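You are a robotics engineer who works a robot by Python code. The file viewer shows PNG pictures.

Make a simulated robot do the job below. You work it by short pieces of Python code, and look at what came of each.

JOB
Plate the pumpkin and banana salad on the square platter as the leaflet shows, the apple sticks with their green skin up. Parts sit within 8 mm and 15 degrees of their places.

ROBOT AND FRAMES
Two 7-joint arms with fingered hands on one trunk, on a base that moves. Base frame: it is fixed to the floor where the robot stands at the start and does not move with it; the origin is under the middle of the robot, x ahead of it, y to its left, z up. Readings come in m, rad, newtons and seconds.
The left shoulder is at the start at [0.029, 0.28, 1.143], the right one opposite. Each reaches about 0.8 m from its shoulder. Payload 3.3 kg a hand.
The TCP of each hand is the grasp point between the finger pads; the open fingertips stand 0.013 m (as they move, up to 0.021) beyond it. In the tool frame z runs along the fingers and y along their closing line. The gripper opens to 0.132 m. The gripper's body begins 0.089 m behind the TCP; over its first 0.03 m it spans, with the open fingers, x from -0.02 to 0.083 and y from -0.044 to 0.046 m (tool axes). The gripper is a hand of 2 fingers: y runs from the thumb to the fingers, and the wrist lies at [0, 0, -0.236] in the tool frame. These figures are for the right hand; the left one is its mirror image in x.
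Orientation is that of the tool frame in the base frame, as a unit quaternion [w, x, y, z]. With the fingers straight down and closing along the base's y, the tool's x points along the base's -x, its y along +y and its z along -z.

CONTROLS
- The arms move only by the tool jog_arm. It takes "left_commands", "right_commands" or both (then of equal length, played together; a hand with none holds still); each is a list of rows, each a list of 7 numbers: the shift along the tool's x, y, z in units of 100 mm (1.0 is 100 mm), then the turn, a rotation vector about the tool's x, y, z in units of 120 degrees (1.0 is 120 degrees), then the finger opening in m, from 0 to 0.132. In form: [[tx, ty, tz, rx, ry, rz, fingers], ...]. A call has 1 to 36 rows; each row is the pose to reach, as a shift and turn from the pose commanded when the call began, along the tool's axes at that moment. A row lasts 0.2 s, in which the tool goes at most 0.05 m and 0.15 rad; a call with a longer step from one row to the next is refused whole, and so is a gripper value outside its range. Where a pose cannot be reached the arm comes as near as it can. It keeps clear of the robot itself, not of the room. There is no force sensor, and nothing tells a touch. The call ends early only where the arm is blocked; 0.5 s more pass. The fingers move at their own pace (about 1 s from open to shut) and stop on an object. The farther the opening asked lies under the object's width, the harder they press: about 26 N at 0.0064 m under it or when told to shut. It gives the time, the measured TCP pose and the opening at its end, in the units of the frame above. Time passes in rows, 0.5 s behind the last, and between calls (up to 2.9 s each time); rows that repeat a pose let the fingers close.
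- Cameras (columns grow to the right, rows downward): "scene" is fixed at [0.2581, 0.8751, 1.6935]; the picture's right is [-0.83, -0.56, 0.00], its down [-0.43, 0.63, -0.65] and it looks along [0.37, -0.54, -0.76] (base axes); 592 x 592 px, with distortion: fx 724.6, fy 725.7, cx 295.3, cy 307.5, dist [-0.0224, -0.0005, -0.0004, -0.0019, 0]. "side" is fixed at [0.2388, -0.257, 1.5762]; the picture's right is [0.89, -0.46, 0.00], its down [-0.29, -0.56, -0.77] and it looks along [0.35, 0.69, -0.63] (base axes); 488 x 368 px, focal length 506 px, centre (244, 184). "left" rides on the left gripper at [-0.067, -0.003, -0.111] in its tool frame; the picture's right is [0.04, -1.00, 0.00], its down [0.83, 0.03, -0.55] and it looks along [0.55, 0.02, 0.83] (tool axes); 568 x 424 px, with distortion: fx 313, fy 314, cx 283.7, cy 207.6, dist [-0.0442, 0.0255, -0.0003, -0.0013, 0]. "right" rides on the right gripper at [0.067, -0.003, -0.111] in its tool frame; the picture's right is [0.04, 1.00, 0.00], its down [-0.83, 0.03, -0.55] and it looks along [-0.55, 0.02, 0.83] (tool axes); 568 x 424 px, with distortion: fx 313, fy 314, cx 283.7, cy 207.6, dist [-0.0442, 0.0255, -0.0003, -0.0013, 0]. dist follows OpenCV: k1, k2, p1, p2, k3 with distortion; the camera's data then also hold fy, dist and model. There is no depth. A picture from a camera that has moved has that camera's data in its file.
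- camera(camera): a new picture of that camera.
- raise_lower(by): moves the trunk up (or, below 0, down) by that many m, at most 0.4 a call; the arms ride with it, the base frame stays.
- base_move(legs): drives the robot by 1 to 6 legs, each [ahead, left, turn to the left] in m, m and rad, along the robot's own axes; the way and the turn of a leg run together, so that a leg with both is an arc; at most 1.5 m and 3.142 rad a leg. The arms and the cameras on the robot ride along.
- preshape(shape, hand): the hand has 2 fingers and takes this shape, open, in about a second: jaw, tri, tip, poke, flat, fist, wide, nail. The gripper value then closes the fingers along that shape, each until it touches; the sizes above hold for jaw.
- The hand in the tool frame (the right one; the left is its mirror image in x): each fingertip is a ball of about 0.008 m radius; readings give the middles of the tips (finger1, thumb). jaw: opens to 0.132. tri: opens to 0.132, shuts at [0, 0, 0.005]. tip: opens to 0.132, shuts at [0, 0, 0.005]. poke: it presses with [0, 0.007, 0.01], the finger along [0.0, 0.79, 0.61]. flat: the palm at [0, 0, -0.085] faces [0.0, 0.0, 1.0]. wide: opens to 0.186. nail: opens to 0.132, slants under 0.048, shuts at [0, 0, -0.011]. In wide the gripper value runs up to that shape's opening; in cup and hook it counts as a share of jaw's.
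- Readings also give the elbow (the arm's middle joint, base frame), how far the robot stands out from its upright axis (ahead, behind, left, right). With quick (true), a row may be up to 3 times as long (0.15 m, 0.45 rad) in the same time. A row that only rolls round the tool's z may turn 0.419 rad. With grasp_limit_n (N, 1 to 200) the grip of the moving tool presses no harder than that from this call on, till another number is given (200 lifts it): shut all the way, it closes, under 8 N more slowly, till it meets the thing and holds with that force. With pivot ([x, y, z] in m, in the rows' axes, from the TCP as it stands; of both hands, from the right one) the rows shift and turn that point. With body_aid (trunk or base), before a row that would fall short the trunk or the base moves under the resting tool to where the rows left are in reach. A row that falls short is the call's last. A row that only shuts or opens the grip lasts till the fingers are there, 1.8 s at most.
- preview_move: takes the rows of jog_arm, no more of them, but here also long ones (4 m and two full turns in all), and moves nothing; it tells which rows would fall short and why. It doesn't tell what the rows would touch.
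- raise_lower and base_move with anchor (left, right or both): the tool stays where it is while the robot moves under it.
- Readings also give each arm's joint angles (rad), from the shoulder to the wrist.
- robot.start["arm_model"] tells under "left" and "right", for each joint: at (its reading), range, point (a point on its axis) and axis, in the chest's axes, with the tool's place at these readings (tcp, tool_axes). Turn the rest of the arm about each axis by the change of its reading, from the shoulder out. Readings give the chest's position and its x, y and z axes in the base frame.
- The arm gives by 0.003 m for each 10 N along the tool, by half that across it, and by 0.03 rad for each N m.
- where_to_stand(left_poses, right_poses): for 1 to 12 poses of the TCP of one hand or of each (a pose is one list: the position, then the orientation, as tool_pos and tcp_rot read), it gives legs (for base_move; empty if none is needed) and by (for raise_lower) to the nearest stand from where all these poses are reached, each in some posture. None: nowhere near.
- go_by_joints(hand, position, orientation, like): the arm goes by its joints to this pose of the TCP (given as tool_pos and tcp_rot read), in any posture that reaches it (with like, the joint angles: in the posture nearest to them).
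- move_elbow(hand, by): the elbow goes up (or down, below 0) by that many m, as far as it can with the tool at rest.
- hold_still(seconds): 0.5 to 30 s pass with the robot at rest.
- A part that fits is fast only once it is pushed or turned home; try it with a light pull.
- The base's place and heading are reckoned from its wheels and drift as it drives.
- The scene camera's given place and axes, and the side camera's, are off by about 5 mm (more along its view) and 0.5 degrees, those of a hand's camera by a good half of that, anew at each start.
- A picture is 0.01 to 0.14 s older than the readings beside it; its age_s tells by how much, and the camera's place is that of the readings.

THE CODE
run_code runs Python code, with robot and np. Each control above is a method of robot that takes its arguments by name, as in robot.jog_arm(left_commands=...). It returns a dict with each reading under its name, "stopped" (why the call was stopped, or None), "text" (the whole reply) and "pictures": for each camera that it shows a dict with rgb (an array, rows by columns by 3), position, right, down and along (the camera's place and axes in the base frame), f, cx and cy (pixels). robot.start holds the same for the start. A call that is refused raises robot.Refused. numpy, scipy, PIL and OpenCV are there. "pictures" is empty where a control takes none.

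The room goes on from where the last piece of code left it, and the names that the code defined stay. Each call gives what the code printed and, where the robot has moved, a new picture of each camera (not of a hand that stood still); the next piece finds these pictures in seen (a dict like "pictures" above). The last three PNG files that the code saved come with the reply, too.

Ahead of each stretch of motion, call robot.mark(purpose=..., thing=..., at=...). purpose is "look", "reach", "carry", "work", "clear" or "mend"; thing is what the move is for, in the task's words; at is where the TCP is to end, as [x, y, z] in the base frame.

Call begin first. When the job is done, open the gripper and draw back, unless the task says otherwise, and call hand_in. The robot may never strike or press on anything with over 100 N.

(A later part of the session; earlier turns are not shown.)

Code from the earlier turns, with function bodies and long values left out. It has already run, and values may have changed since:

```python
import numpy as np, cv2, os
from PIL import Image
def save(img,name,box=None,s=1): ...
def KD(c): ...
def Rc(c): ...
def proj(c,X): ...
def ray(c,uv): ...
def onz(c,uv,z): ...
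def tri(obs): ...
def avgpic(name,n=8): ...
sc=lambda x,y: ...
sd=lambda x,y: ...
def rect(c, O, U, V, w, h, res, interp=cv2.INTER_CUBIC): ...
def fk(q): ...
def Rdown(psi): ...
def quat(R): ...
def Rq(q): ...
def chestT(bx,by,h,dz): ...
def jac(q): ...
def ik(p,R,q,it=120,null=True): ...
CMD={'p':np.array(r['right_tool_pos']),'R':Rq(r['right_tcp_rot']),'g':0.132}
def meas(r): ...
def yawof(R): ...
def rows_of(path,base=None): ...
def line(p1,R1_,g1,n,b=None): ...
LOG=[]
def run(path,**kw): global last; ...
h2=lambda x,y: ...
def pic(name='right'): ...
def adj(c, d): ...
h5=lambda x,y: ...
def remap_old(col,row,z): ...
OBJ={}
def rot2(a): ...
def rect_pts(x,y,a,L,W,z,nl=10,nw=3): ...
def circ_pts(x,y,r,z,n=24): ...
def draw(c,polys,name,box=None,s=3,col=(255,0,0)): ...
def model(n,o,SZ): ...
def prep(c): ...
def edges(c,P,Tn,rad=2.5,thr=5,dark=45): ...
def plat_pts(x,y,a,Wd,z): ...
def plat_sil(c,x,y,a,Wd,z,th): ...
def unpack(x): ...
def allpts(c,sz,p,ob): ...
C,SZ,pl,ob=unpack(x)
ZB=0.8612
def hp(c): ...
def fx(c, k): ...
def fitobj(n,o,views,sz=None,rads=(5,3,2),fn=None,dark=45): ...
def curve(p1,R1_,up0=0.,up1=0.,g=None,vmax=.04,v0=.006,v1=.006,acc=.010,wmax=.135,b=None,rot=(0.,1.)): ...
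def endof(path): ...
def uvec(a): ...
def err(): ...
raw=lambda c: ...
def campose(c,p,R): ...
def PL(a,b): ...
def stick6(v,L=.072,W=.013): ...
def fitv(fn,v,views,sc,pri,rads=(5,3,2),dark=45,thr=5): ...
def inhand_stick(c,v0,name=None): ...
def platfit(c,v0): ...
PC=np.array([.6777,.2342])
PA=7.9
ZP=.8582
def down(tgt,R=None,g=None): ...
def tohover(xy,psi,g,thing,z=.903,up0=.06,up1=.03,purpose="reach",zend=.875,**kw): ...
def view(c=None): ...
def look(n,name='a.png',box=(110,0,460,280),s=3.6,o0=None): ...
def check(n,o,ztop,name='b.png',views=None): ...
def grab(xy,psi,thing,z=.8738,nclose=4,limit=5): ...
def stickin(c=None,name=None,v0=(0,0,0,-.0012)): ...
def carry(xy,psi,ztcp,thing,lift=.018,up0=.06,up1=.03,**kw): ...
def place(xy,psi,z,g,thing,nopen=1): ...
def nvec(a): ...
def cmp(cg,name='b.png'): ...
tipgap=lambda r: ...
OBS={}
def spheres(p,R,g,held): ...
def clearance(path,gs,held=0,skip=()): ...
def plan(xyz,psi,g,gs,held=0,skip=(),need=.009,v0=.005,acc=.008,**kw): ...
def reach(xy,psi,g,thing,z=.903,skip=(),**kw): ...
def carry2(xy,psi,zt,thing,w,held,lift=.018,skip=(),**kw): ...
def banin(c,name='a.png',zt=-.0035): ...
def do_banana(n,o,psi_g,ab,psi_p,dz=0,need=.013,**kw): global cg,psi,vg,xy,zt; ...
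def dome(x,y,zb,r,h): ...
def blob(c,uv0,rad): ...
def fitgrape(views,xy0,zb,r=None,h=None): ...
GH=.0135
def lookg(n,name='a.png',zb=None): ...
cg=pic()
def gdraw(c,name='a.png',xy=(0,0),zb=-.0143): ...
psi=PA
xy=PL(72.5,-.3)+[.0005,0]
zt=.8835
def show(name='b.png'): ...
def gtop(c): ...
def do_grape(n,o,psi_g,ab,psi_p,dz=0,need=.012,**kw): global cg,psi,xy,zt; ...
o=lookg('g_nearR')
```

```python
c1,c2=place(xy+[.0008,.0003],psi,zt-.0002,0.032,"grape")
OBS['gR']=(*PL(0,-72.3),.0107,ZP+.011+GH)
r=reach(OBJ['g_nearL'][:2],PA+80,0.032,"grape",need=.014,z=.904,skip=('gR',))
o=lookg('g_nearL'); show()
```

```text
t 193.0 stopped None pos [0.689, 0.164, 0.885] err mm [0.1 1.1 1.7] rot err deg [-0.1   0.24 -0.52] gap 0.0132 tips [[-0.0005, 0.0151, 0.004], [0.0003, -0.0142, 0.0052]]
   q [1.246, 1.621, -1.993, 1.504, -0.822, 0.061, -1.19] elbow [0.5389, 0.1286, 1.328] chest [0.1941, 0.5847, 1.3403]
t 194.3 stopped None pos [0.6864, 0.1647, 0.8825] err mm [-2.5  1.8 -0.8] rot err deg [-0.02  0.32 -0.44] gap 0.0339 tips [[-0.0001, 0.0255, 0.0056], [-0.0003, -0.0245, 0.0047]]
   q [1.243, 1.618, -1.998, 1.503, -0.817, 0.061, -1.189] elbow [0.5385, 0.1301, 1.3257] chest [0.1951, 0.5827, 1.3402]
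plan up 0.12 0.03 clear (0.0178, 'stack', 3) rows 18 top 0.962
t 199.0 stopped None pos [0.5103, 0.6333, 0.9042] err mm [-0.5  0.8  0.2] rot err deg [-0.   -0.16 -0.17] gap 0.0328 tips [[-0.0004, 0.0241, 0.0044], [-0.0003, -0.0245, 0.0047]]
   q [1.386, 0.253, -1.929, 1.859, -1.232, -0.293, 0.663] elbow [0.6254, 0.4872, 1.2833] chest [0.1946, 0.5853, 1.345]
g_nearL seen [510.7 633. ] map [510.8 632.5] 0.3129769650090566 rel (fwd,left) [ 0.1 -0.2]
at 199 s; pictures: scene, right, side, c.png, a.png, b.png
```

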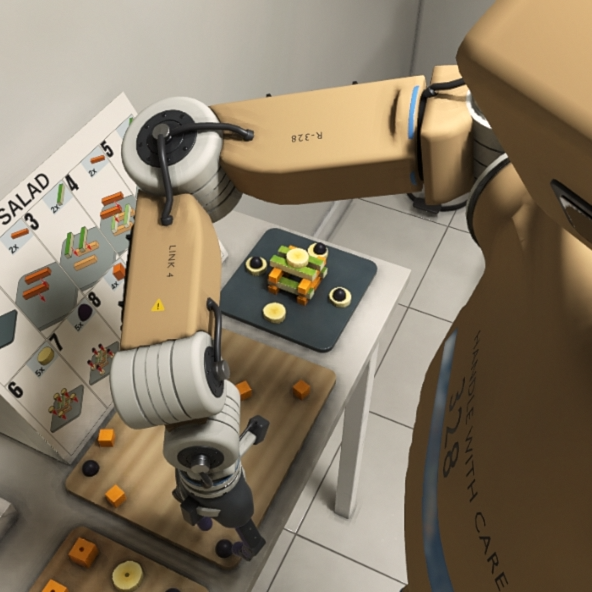

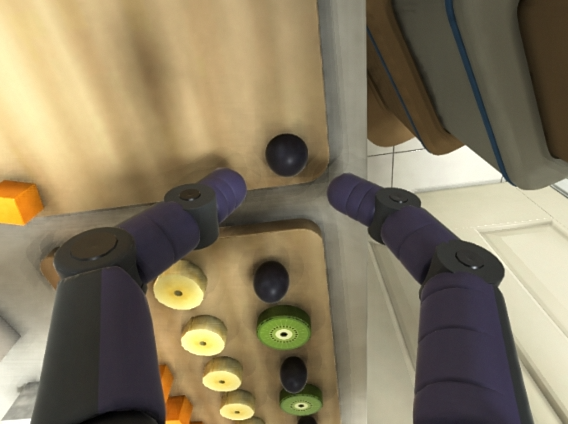

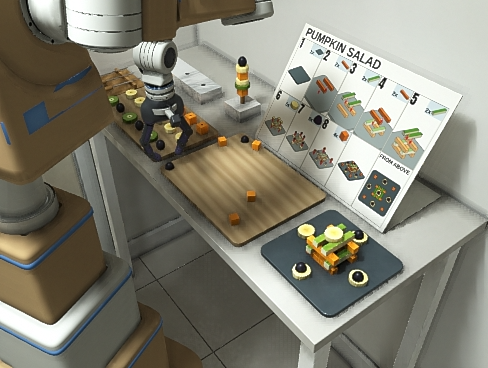

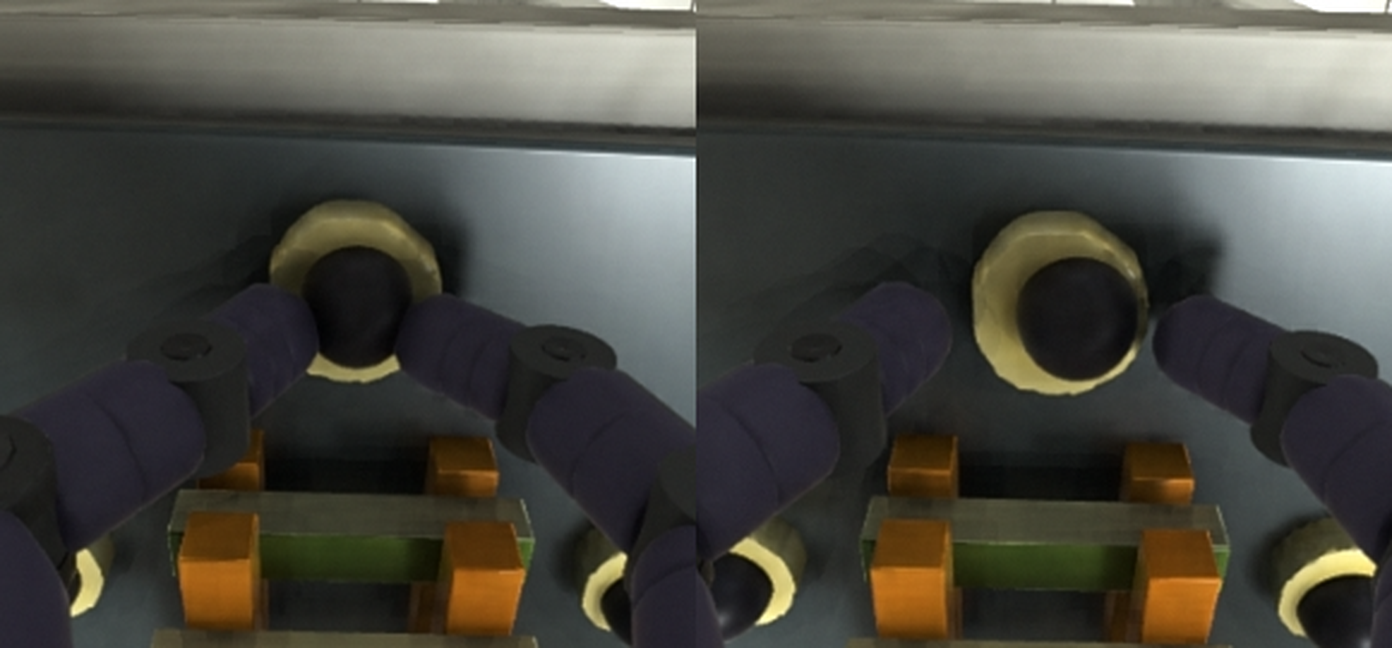

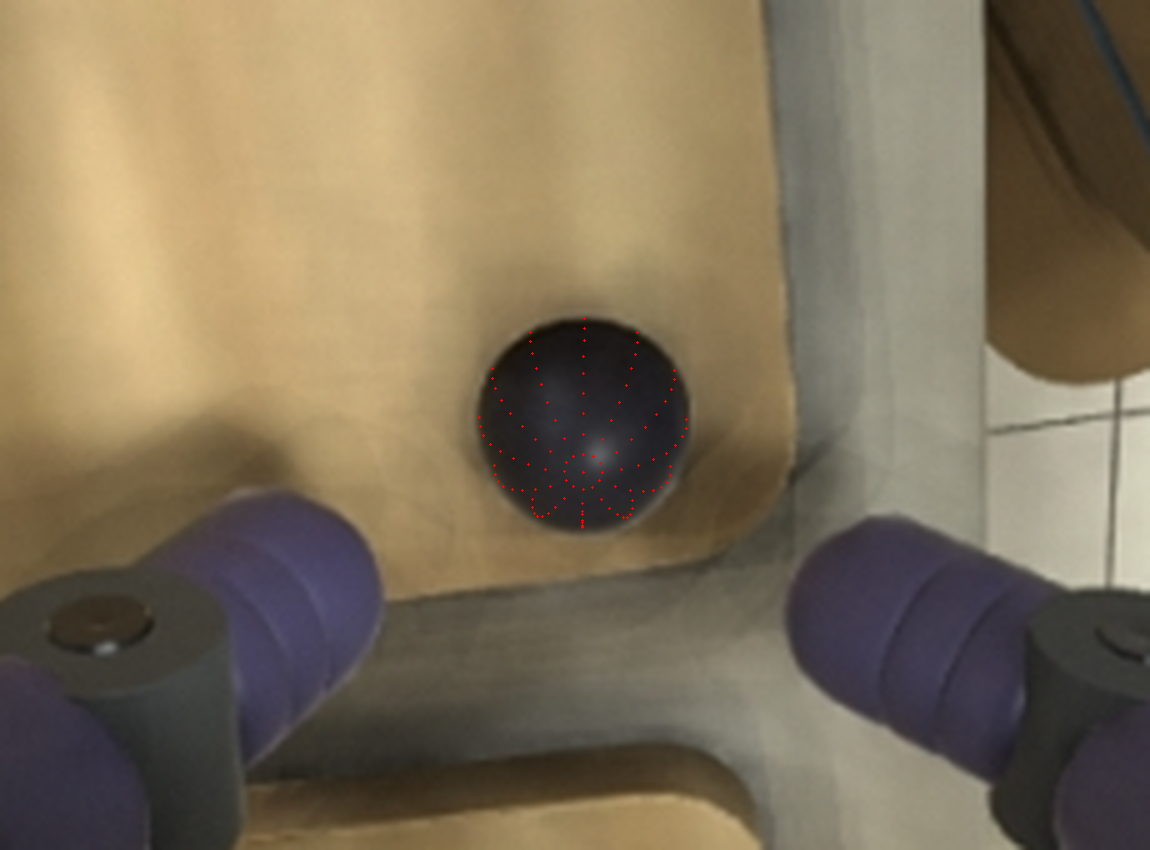

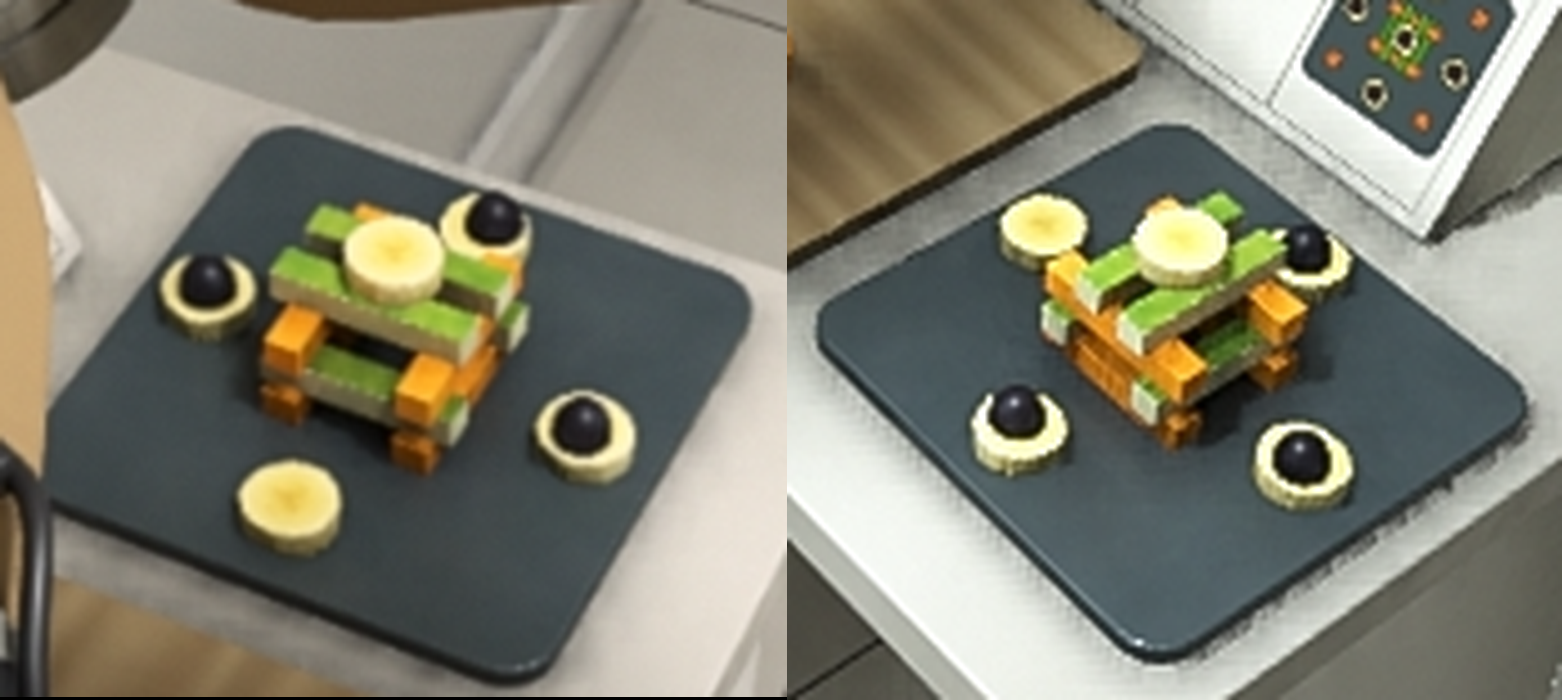

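```python
from scipy.spatial import ConvexHull
def sil(c,x,y,zb,r=.0106,h=.0129):
    P=dome(x,y,zb,r,h); uv=proj(c,P); idx=ConvexHull(uv).vertices; Q=P[idx]
    # resample the outline evenly
    Q2=np.vstack([Q,Q[:1]]); d=np.r_[0,np.cumsum(np.linalg.norm(np.diff(proj(c,Q2),axis=0),axis=1))]; t=np.linspace(0,d[-1],28,endpoint=False)
    f=lambda t:np.stack([np.interp(t%d[-1],d,Q2[:,j]) for j in range(3)],1)
    Tn=f(t+d[-1]/60)-f(t-d[-1]/60); return f(t),Tn/np.linalg.norm(Tn,axis=1)[:,None]
def fitg(c,xy0,zb,k=.6):
    P0,T0=sil(c,*xy0,zb); fn=lambda v:(P0+np.r_[v-xy0,0],T0)
    v,n_,m=fitv(fn,xy0,[(c,k)],[.001,.001],np.array([.02,.02]),dark=0,thr=25); return v,fn(v)[0],n_,m
ab=lambda p:(rot2(-PA)@(np.array(p[:2])-PC)*1e3).round(1)
S=fx(avgpic('scene',3),'S'); D=fx(avgpic('side',3),'D'); ZG=ZP+.0113
polS=[];polD=[]
for n,g0 in dict(F=(72.3,0),N=(-70.5,2),R=(-4.5,-71.5)).items():
    a=fitg(S,PL(*g0),ZG); b=fitg(D,PL(*g0),ZG,.5); polS.append(a[1]); polD.append(b[1]); print(n,ab(a[0]),a[2:],ab(b[0]),b[2:])
cR=campose(c2,(meas(LOG[-2][0])[0]+LOG[-2][1]['p'])/2,meas(LOG[-2][0])[1]); cR.pop('lab',None)
v,P_,n_,m=fitg(cR,PL(-4.5,-71.5),ZG,1.5); print('hand',ab(v),n_,m)
vb,n_,m=fitobj('b',[*PL(-2,-72),0],[(cR,1.5)],dict(SZ,zb=ZG),dark=0); print('slice',ab(vb),n_,m)
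vp,n_,m=platfit(cR,[*PC,PA,ZP]); print('platter',ab(vp),vp[2:],n_,m)
draw(S,polS,'a.png',(235,230,365,325),9); draw(D,polD,'b.png',(285,215,380,295),11); draw(cR,[P_,circ_pts(*vb[:2],.0163,ZG)[0]],'c.png',(220,110,360,240),7)
```

```text
scene 0.5371906133491221
side 0.5484835771369208
F [72.5 -0.3] ([24], 0.24) [73.5  1.7] ([23], 0.2)
N [-71.9   2.5] ([28], 0.27) [-71.1   4.6] ([24], 0.13)
R [ -3.6 -73.4] ([28], 0.17) [ -3.  -70.9] ([28], 0.14)
hand [ -5.1 -70.6] [17] 0.68
slice [ -1.5 -73.1] [18] 0.6575185325637
platter [-0.3  1.8] [7.773 0.859] [22] 0.15
at 199 s; pictures: a.png, b.png, c.png
```

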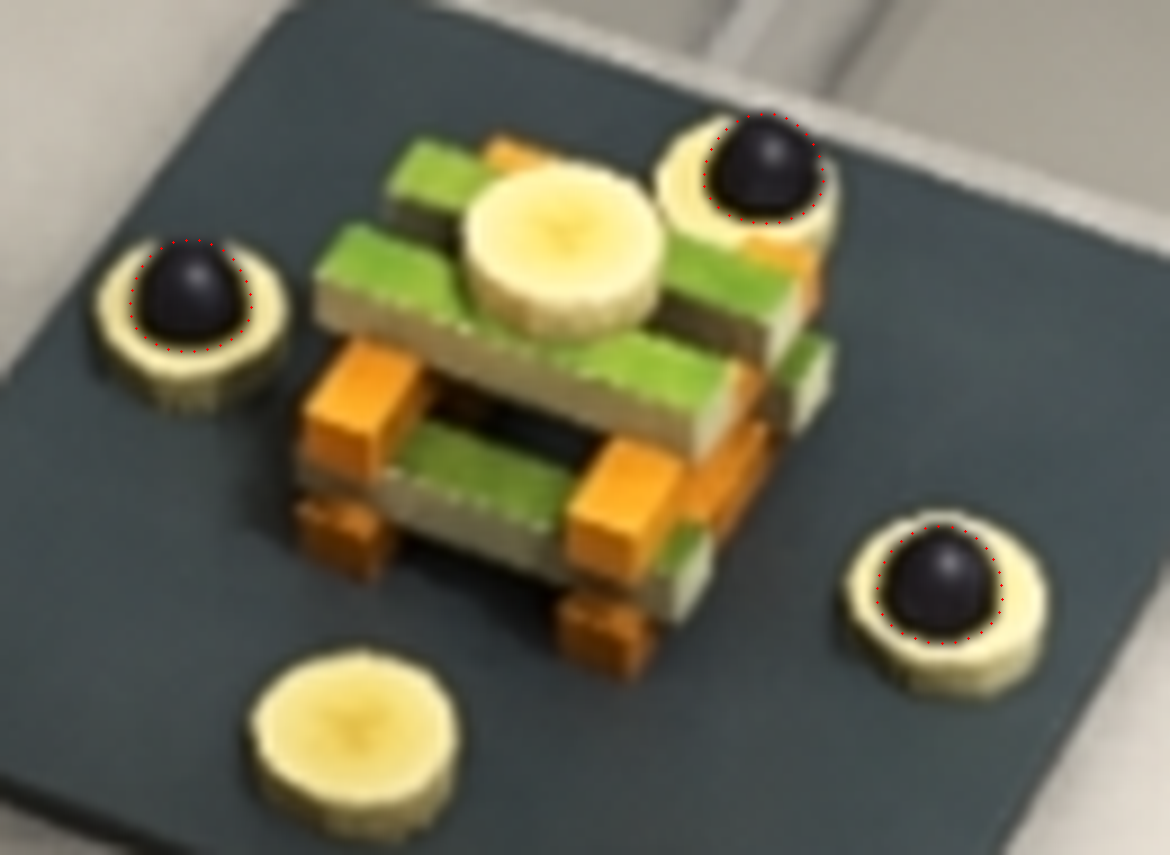

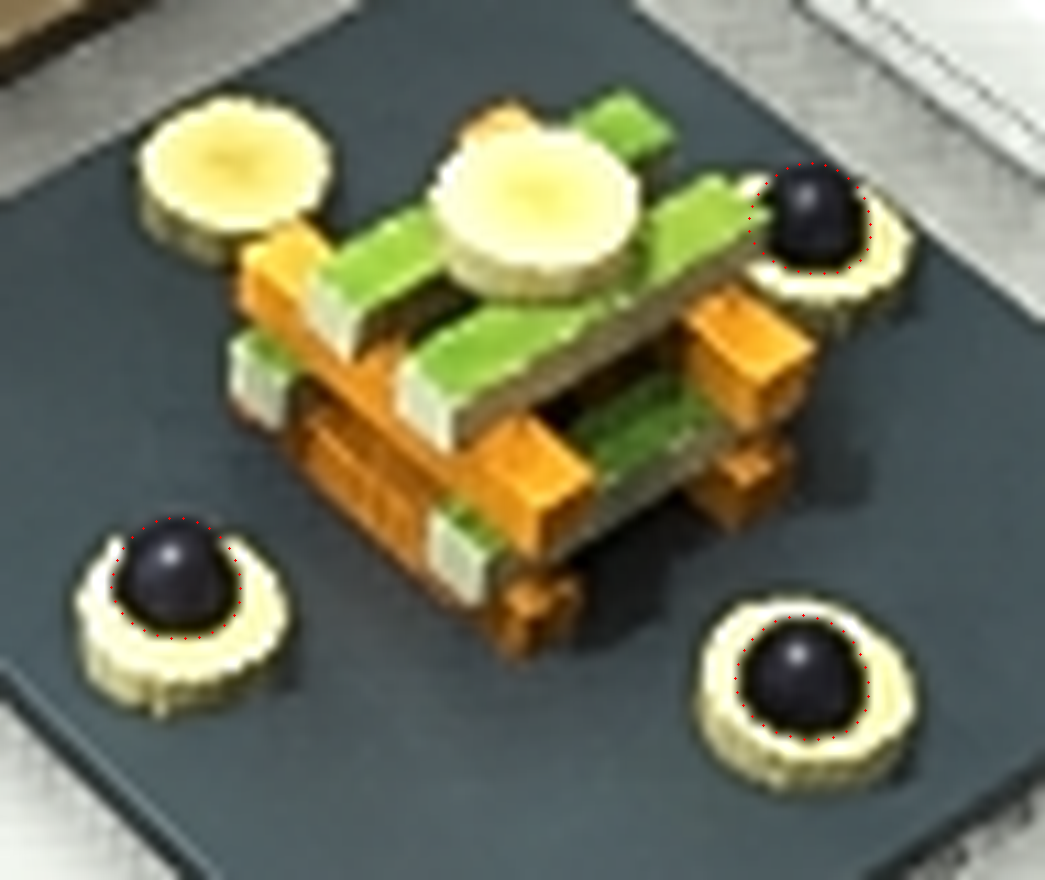

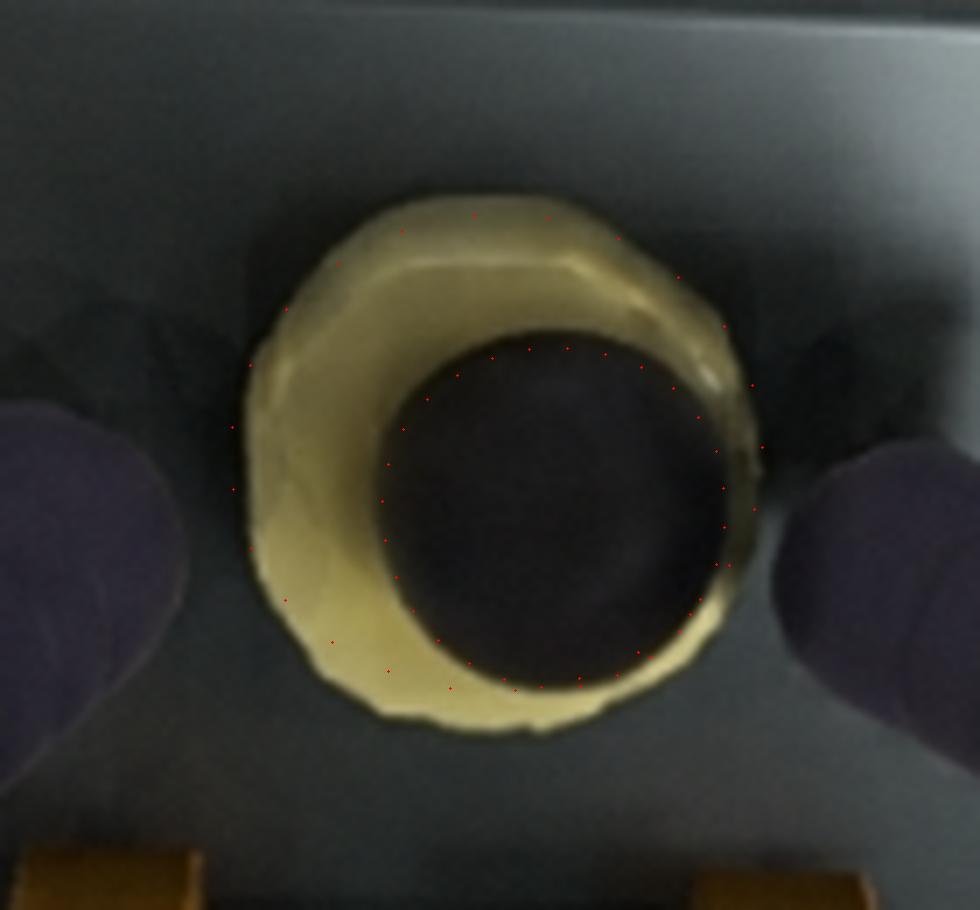

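```python
do_grape('g_nearL',o+[0,-.0007],PA+80,(0.5,72.3),PA+90,dz=.001)
```

```text
t 201.9 stopped None pos [0.5124, 0.6342, 0.8762] err mm [1.7 2.4 3. ] rot err deg [ 0.15 -0.65 -0.01] gap 0.0196 tips [[-0.0004, 0.0242, 0.0057], [0.0002, -0.0108, 0.0045]]
   q [1.344, 0.234, -1.986, 1.784, -1.159, -0.326, 0.606] elbow [0.617, 0.4862, 1.2659] chest [0.1946, 0.5854, 1.3425]
tipgap 0.019000000000000003 top row 159
Traceback (most recent call last):
  File "code65", line 1, in <module>
    do_grape('g_nearL',o+[0,-.0007],PA+80,(0.5,72.3),PA+90,dz=.001)
    ~~~~~~~~^^^^^^^^^^^^^^^^^^^^^^^^^^^^^^^^^^^^^^^^^^^^^^^^^^^^^^^
  File "code60", line 10, in do_grape
    assert .0115<tipgap(r)<.018 and abs(gtop(cg)-156)<=4
           ^^^^^^^^^^^^^^^^^^^^^^^^^^^^^^^^^^^^^^^^^^^^^
AssertionError
at 202 s; pictures: scene, right, side, a.png
```

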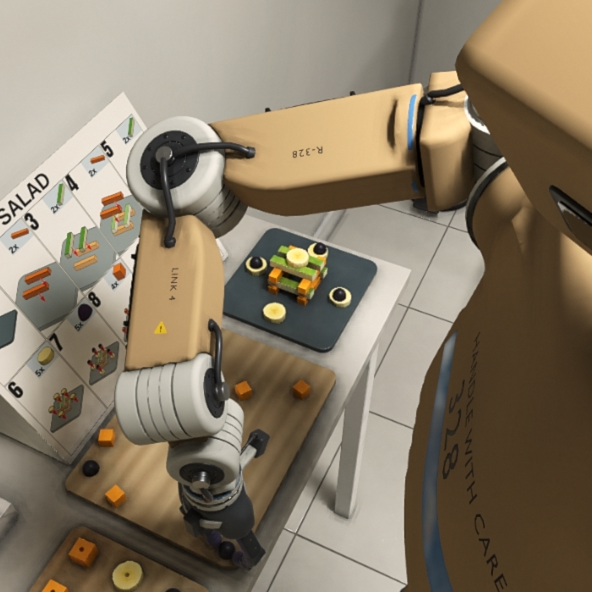

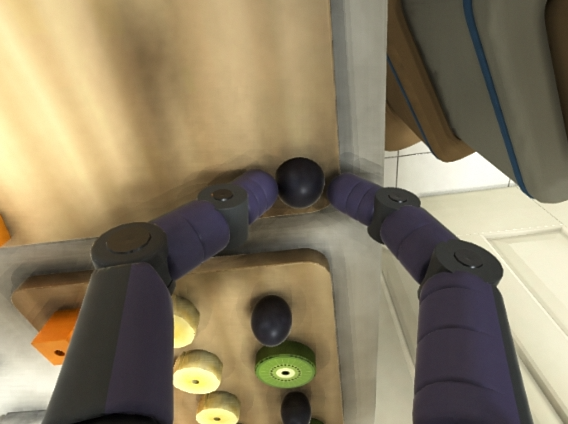

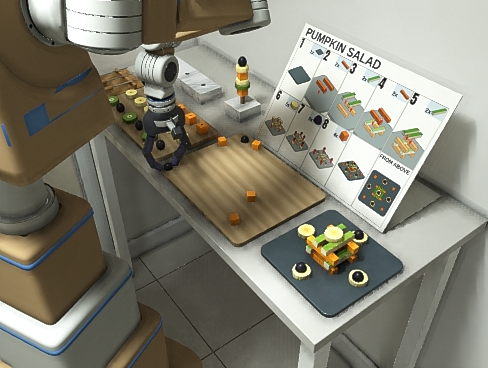

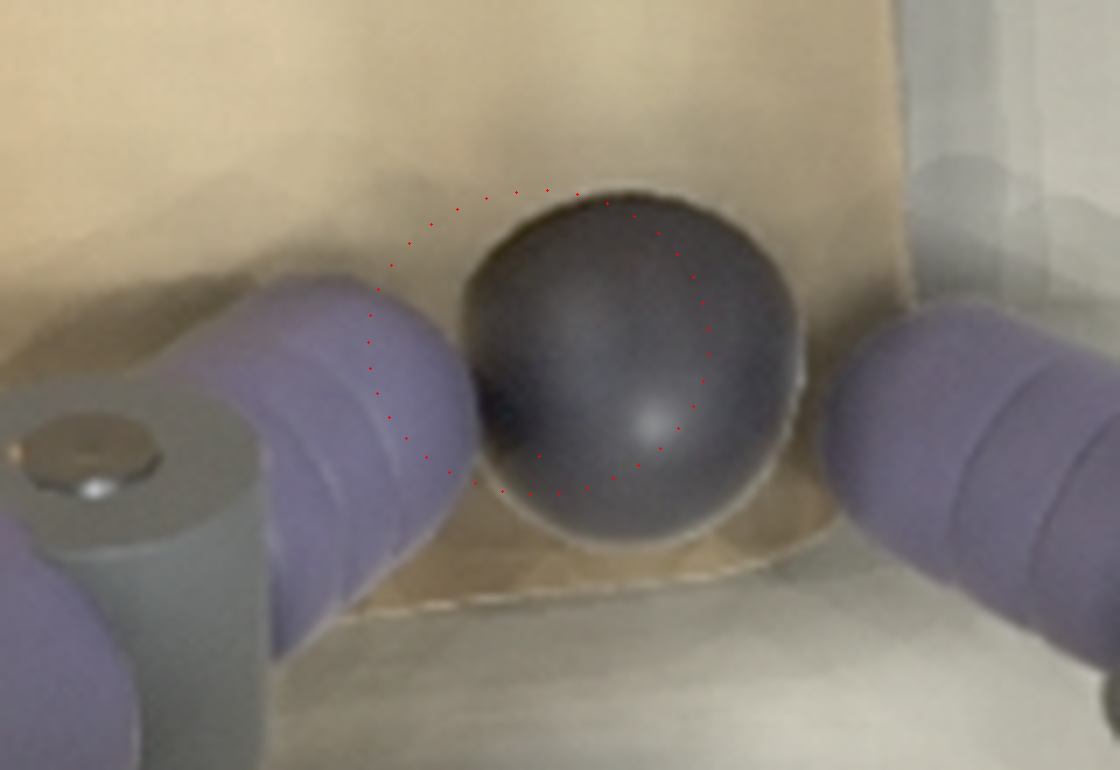

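```python
robot.mark(purpose="mend",thing="grape",at=(CMD['p']+[0,0,.002]).tolist())
r=run([(CMD['p']+[0,0,.002],CMD['R'],0.)]*3)
cg=pic(); gdraw(cg); print(tipgap(r),gtop(cg))
```

```text
t 202.8 stopped None pos [0.5104, 0.633, 0.8773] err mm [-0.3  1.2  2.1] rot err deg [-0.01 -0.32 -0.17] gap 0.0145 tips [[0.0007, 0.0215, 0.0051], [0.0007, -0.0071, 0.0037]]
   q [1.344, 0.236, -1.984, 1.789, -1.159, -0.323, 0.607] elbow [0.62, 0.4864, 1.2655] chest [0.1946, 0.5855, 1.3425]
0.0126 161
at 203 s; pictures: scene, right, side, a.png
```

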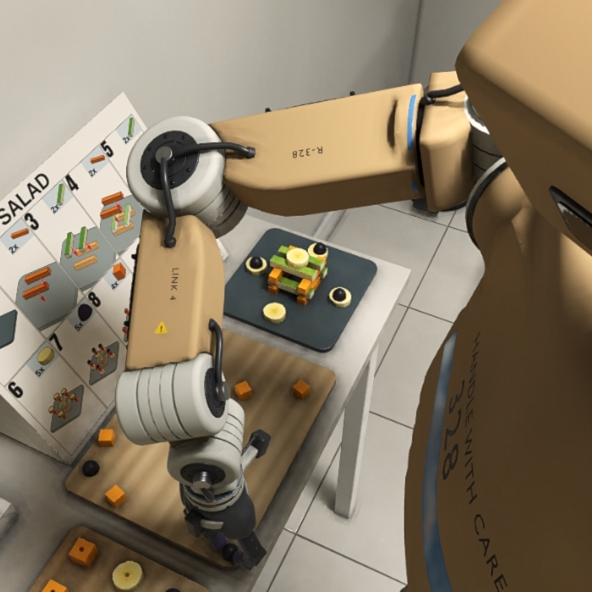

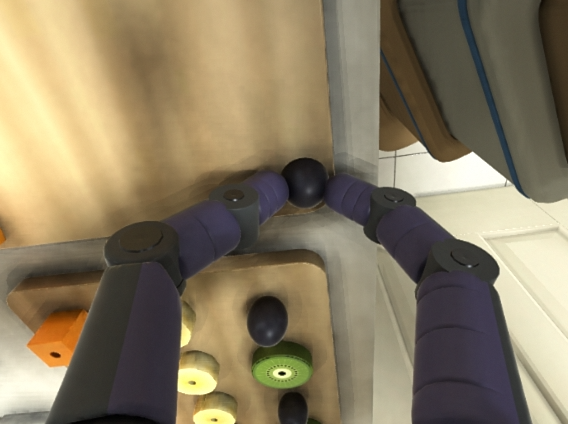

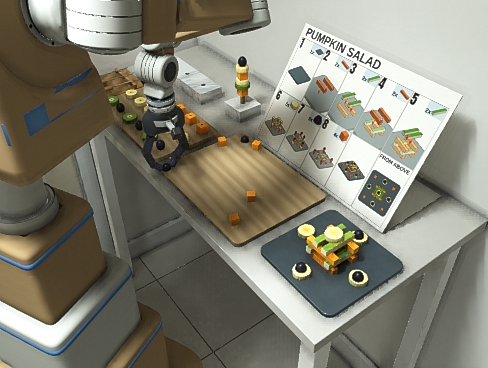

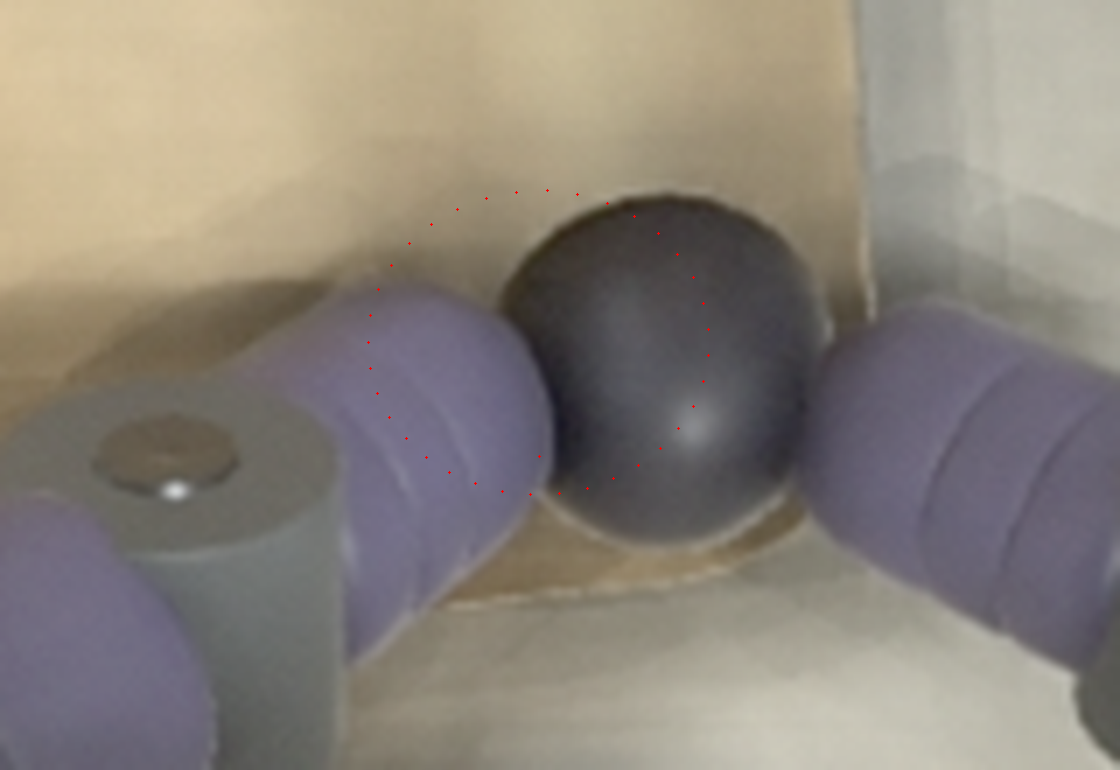

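```python
robot.mark(purpose="carry",thing="grape",at=[*PL(0,72.3),.885])
p=CMD['p'].copy(); r=run([(p+[.001,-.001,.003],CMD['R'],0.),(p+[.005,-.005,.006],CMD['R'],0.),(p+[.012,-.014,.008],CMD['R'],0.)])
c=pic(); gdraw(c); print(tipgap(r))
```

```text
t 203.8 stopped None pos [0.5217, 0.6178, 0.8836] err mm [-1.  -0.   0.4] rot err deg [ 0.16 -0.16 -0.17] gap 0.0146 tips [[0.0007, 0.0215, 0.0051], [-0.0005, -0.0069, 0.0039]]
   q [1.365, 0.304, -1.983, 1.845, -1.162, -0.325, 0.59] elbow [0.6308, 0.4713, 1.2695] chest [0.195, 0.585, 1.3425]
0.012399999999999998
at 204 s; pictures: scene, right, side, a.png
```

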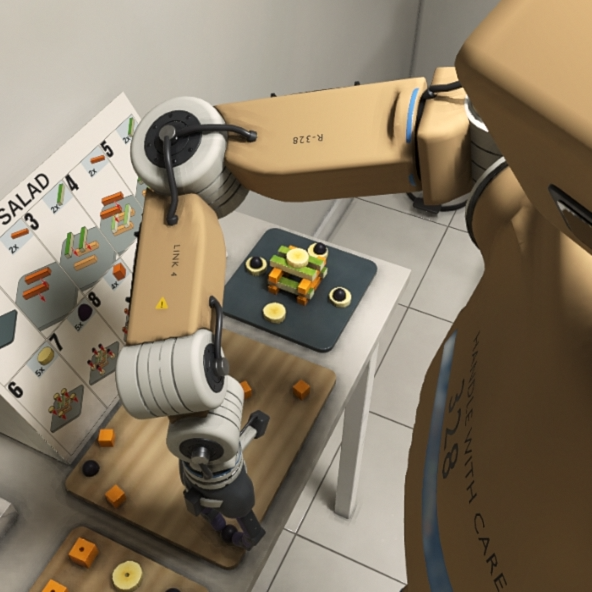

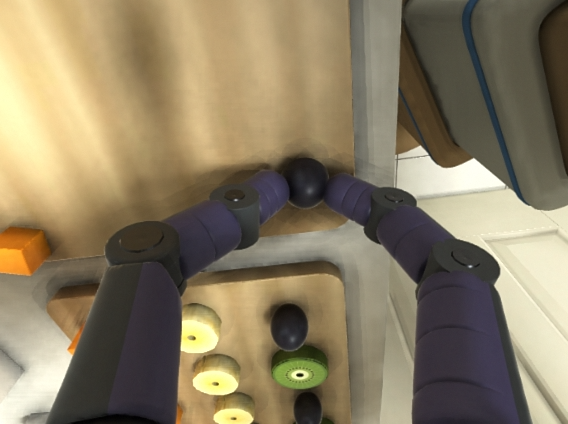

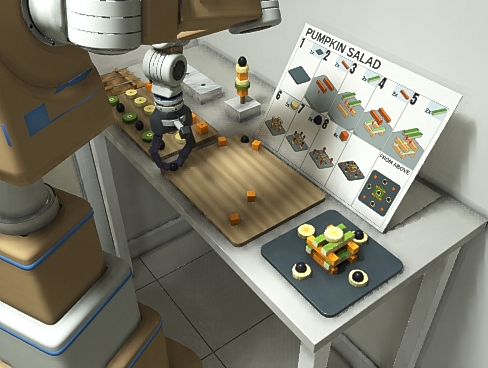

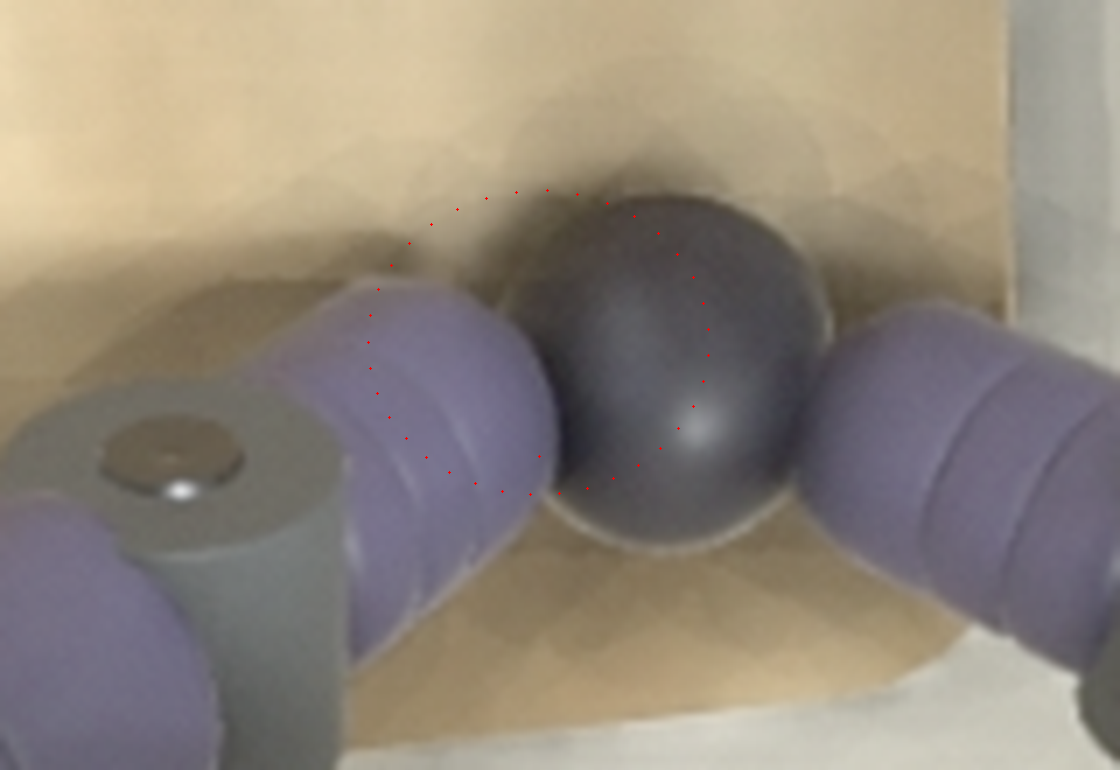

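```python
OBS.pop('g_nearL'); psi=PA+90; xy=PL(0.5,72.3)+[.0005,0]-rot2(psi)@[.0005,.0072]; zt=.885
r=carry2(xy,psi,zt,"grape",.028,.0105,need=.012,lift=.02)
c=cmp(cg); gdraw(c); print(tipgap(r),r['right_fingertips'])
```

```text
plan up 0.05 0.03 clear (0.0208, 'bL', 13) rows 14 top 0.928
t 207.8 stopped None pos [0.6759, 0.3055, 0.9062] err mm [-0.1 -0.9  1.2] rot err deg [-0.06 -0.25 -0.03] gap 0.0145 tips [[0.0007, 0.0215, 0.0051], [-0.0005, -0.0069, 0.0039]]
   q [1.494, 1.428, -2.1, 1.855, -0.981, -0.178, -0.723] elbow [0.5817, 0.1681, 1.3272] chest [0.1944, 0.5843, 1.3456]
0.012399999999999998 [[0.0007, 0.0215, 0.0051], [-0.0005, -0.0069, 0.0039]]
at 208 s; pictures: scene, right, side, b.png, a.png
```

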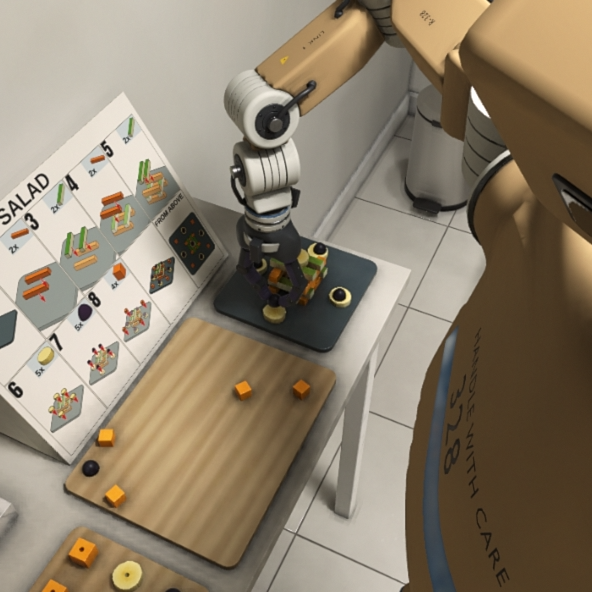

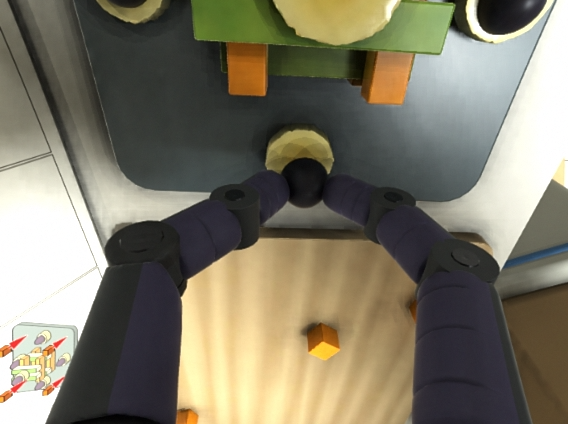

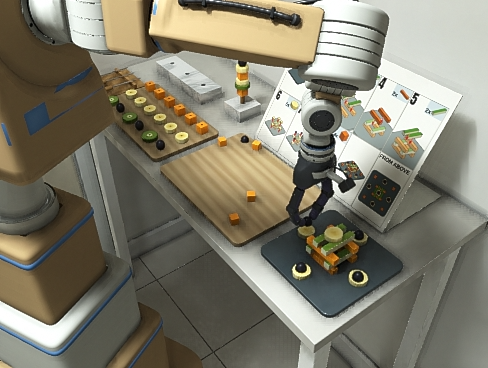

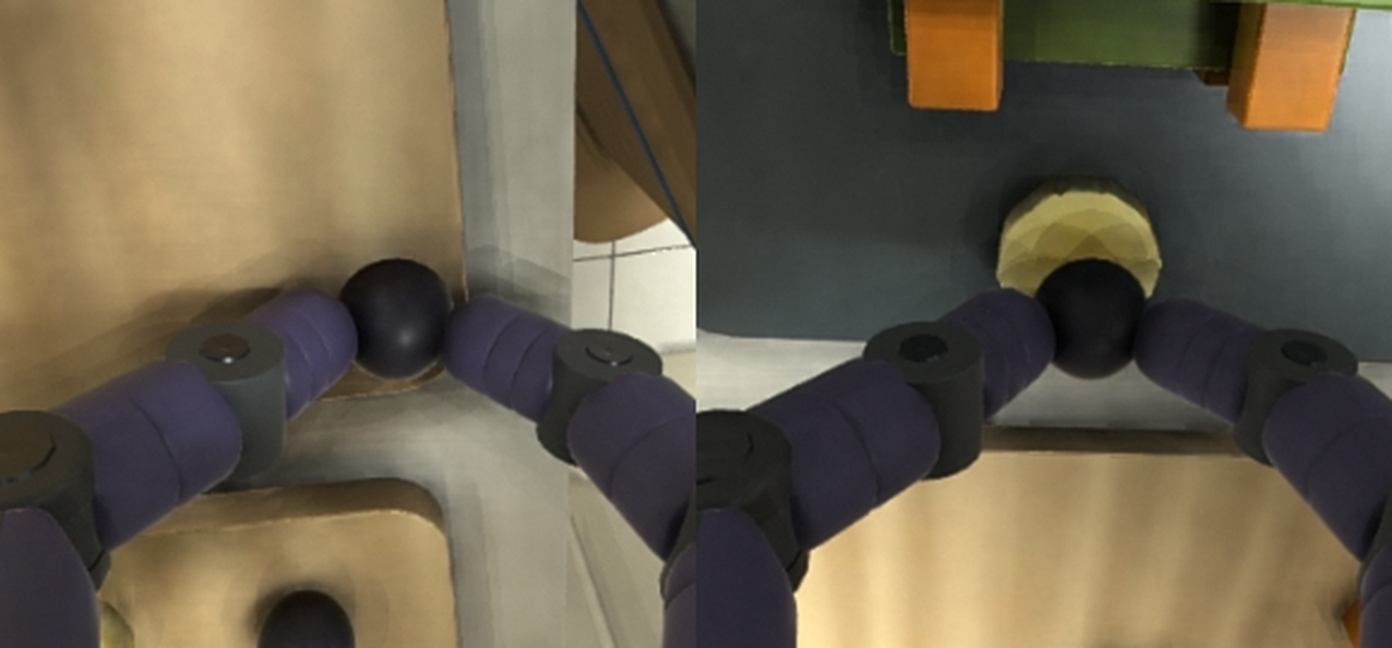

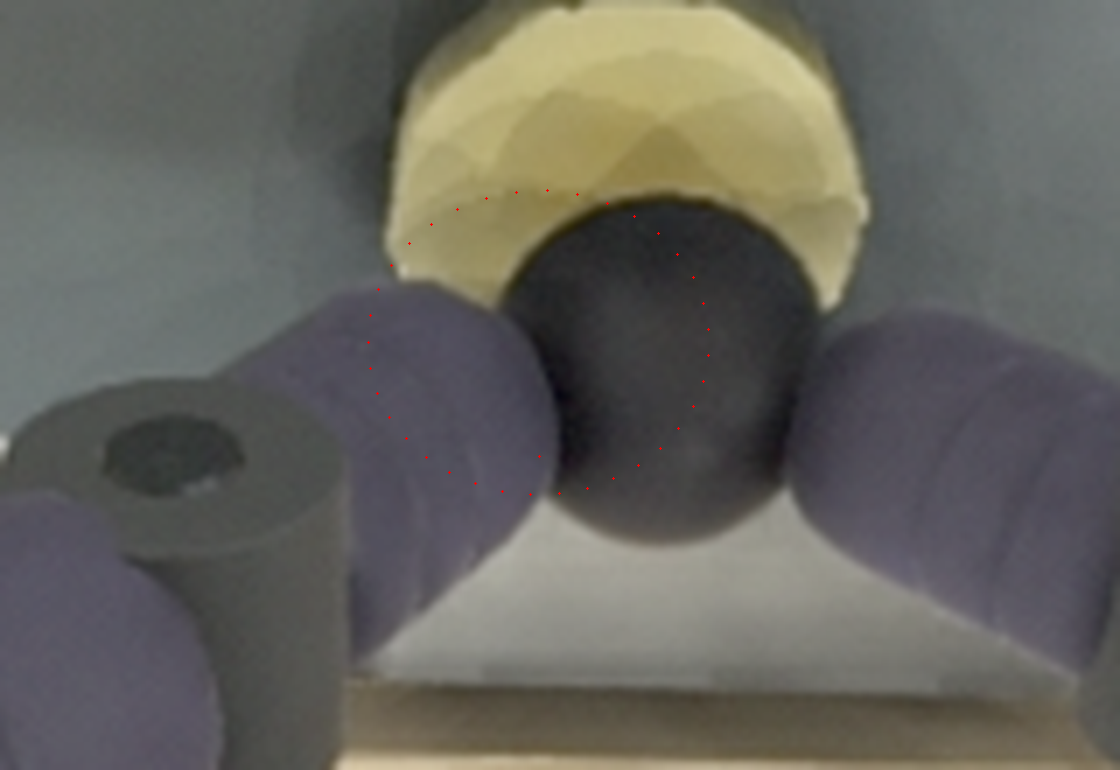

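```python
c1,c2=place(xy+[0,-.0003],psi,zt-.0002,0.042,"grape")
```

```text
t 208.7 stopped None pos [0.6738, 0.3056, 0.8855] err mm [-2.2 -0.5  0.7] rot err deg [-0.06 -0.25 -0.03] gap 0.0146 tips [[0.0007, 0.0215, 0.0051], [-0.0005, -0.0069, 0.0039]]
   q [1.429, 1.388, -2.122, 1.805, -0.894, -0.18, -0.738] elbow [0.5876, 0.1754, 1.3178] chest [0.1943, 0.5843, 1.3456]
t 210.0 stopped None pos [0.674, 0.3057, 0.8856] err mm [-2.  -0.4  0.8] rot err deg [-0.06 -0.25 -0.03] gap 0.0425 tips [[0.0008, 0.0301, 0.005], [0.0002, -0.0295, 0.0049]]
   q [1.429, 1.389, -2.122, 1.806, -0.892, -0.182, -0.738] elbow [0.587, 0.1727, 1.3194] chest [0.1943, 0.5843, 1.3456]
at 210 s; pictures: scene, right, side, c.png
```

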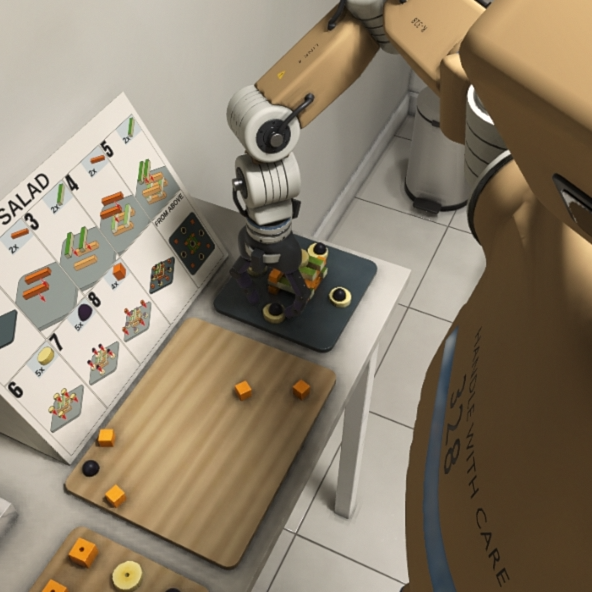

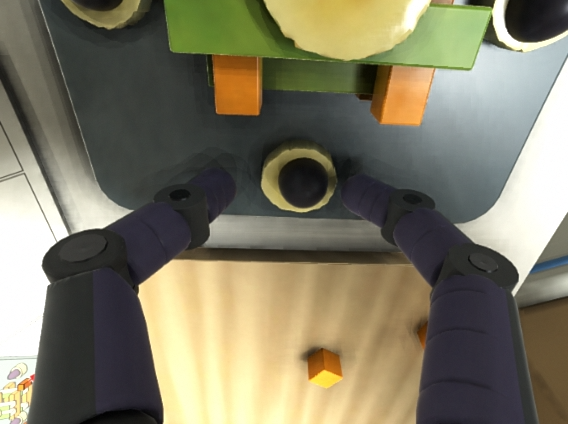

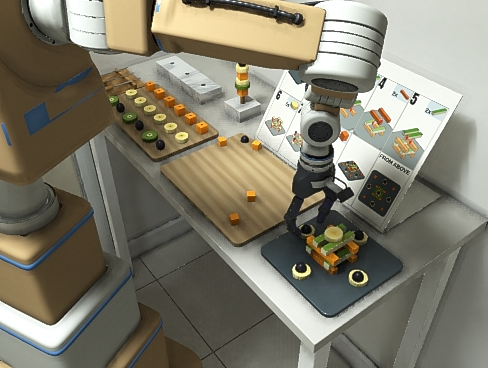

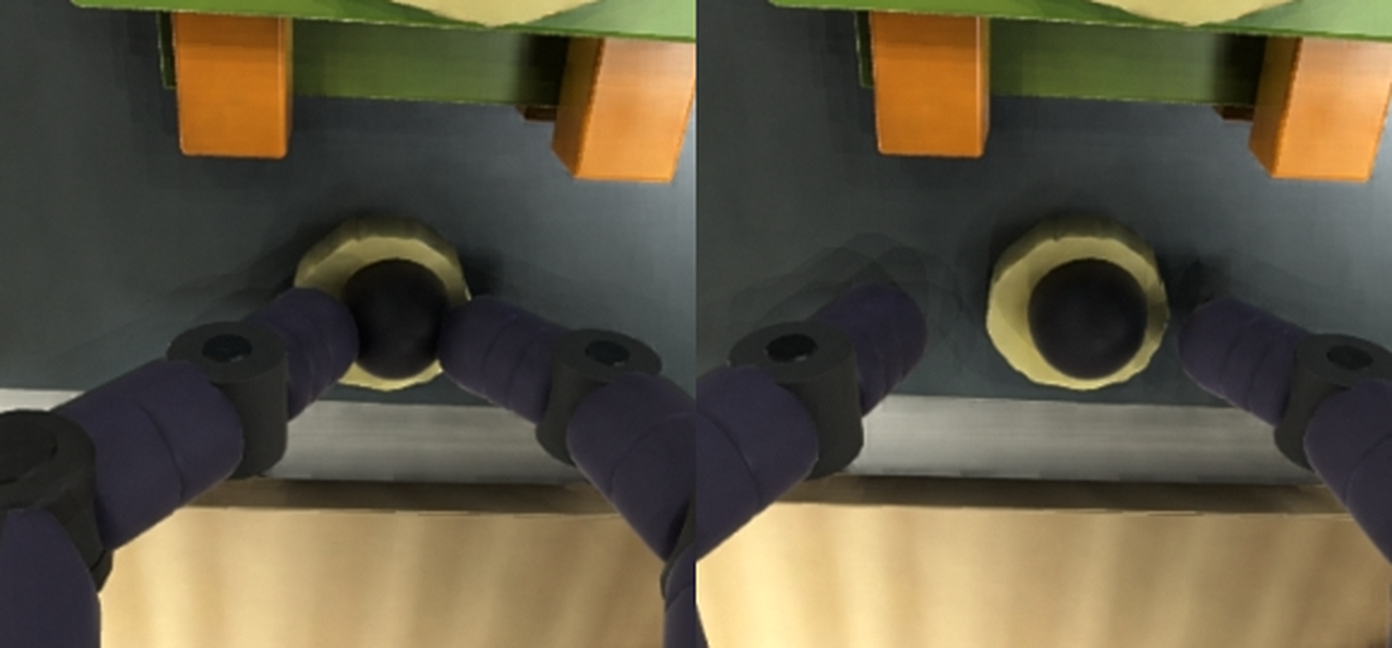

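```python
OBS['gL']=(*PL(0,72.3),.0107,ZP+.011+GH)
Sn=fx(pic('scene'),'S')
im=rect(Sn,np.array([.77,.71,ZB+.001]),np.array([0,-1.,0]),np.array([-1.,0,0]),.15,.14,.00015).copy()
def topx(p): return (int((.71-p[1])/.00015),int((.77-p[0])/.00015))
g=OBJ['g_farL'][:2]
for s_ in(-1,1):
    cv2.circle(im,topx(g+s_*.023*uvec(47+90)),int(.0085/.00015),(255,0,0),1); cv2.circle(im,topx(g+s_*.023*uvec(47+90)),3,(255,0,0),-1)
for p in rect_pts(*OBJ['c3'],.017,.017,0,5,5)[0]: cv2.circle(im,topx(p),2,(0,0,255),-1)
Image.fromarray(im).save('d.png')
r=reach(g,47,0.030,"grape",need=.012,z=.906,skip=('gL',))
o=lookg('g_farL')
```

```text
plan up 0.05 0.03 clear (0.0178, 'c3', 12) rows 13 top 0.929
t 213.6 stopped None pos [0.7149, 0.6461, 0.9057] err mm [ 0.5 -0.  -0.3] rot err deg [ 0.11  0.05 -0.08] gap 0.0288 tips [[-0.0005, 0.0233, 0.0059], [0.0007, -0.0227, 0.0045]]
   q [1.412, 0.307, -1.88, 0.998, -1.183, 0.058, 0.513] elbow [0.6335, 0.4729, 1.2902] chest [0.1945, 0.5861, 1.3416]
g_farL seen [713.9 646.4] map [714.4 646.1] 0.5305446326768717 rel (fwd,left) [-0.3  0.7]
at 214 s; pictures: scene, right, side, d.png, a.png
```

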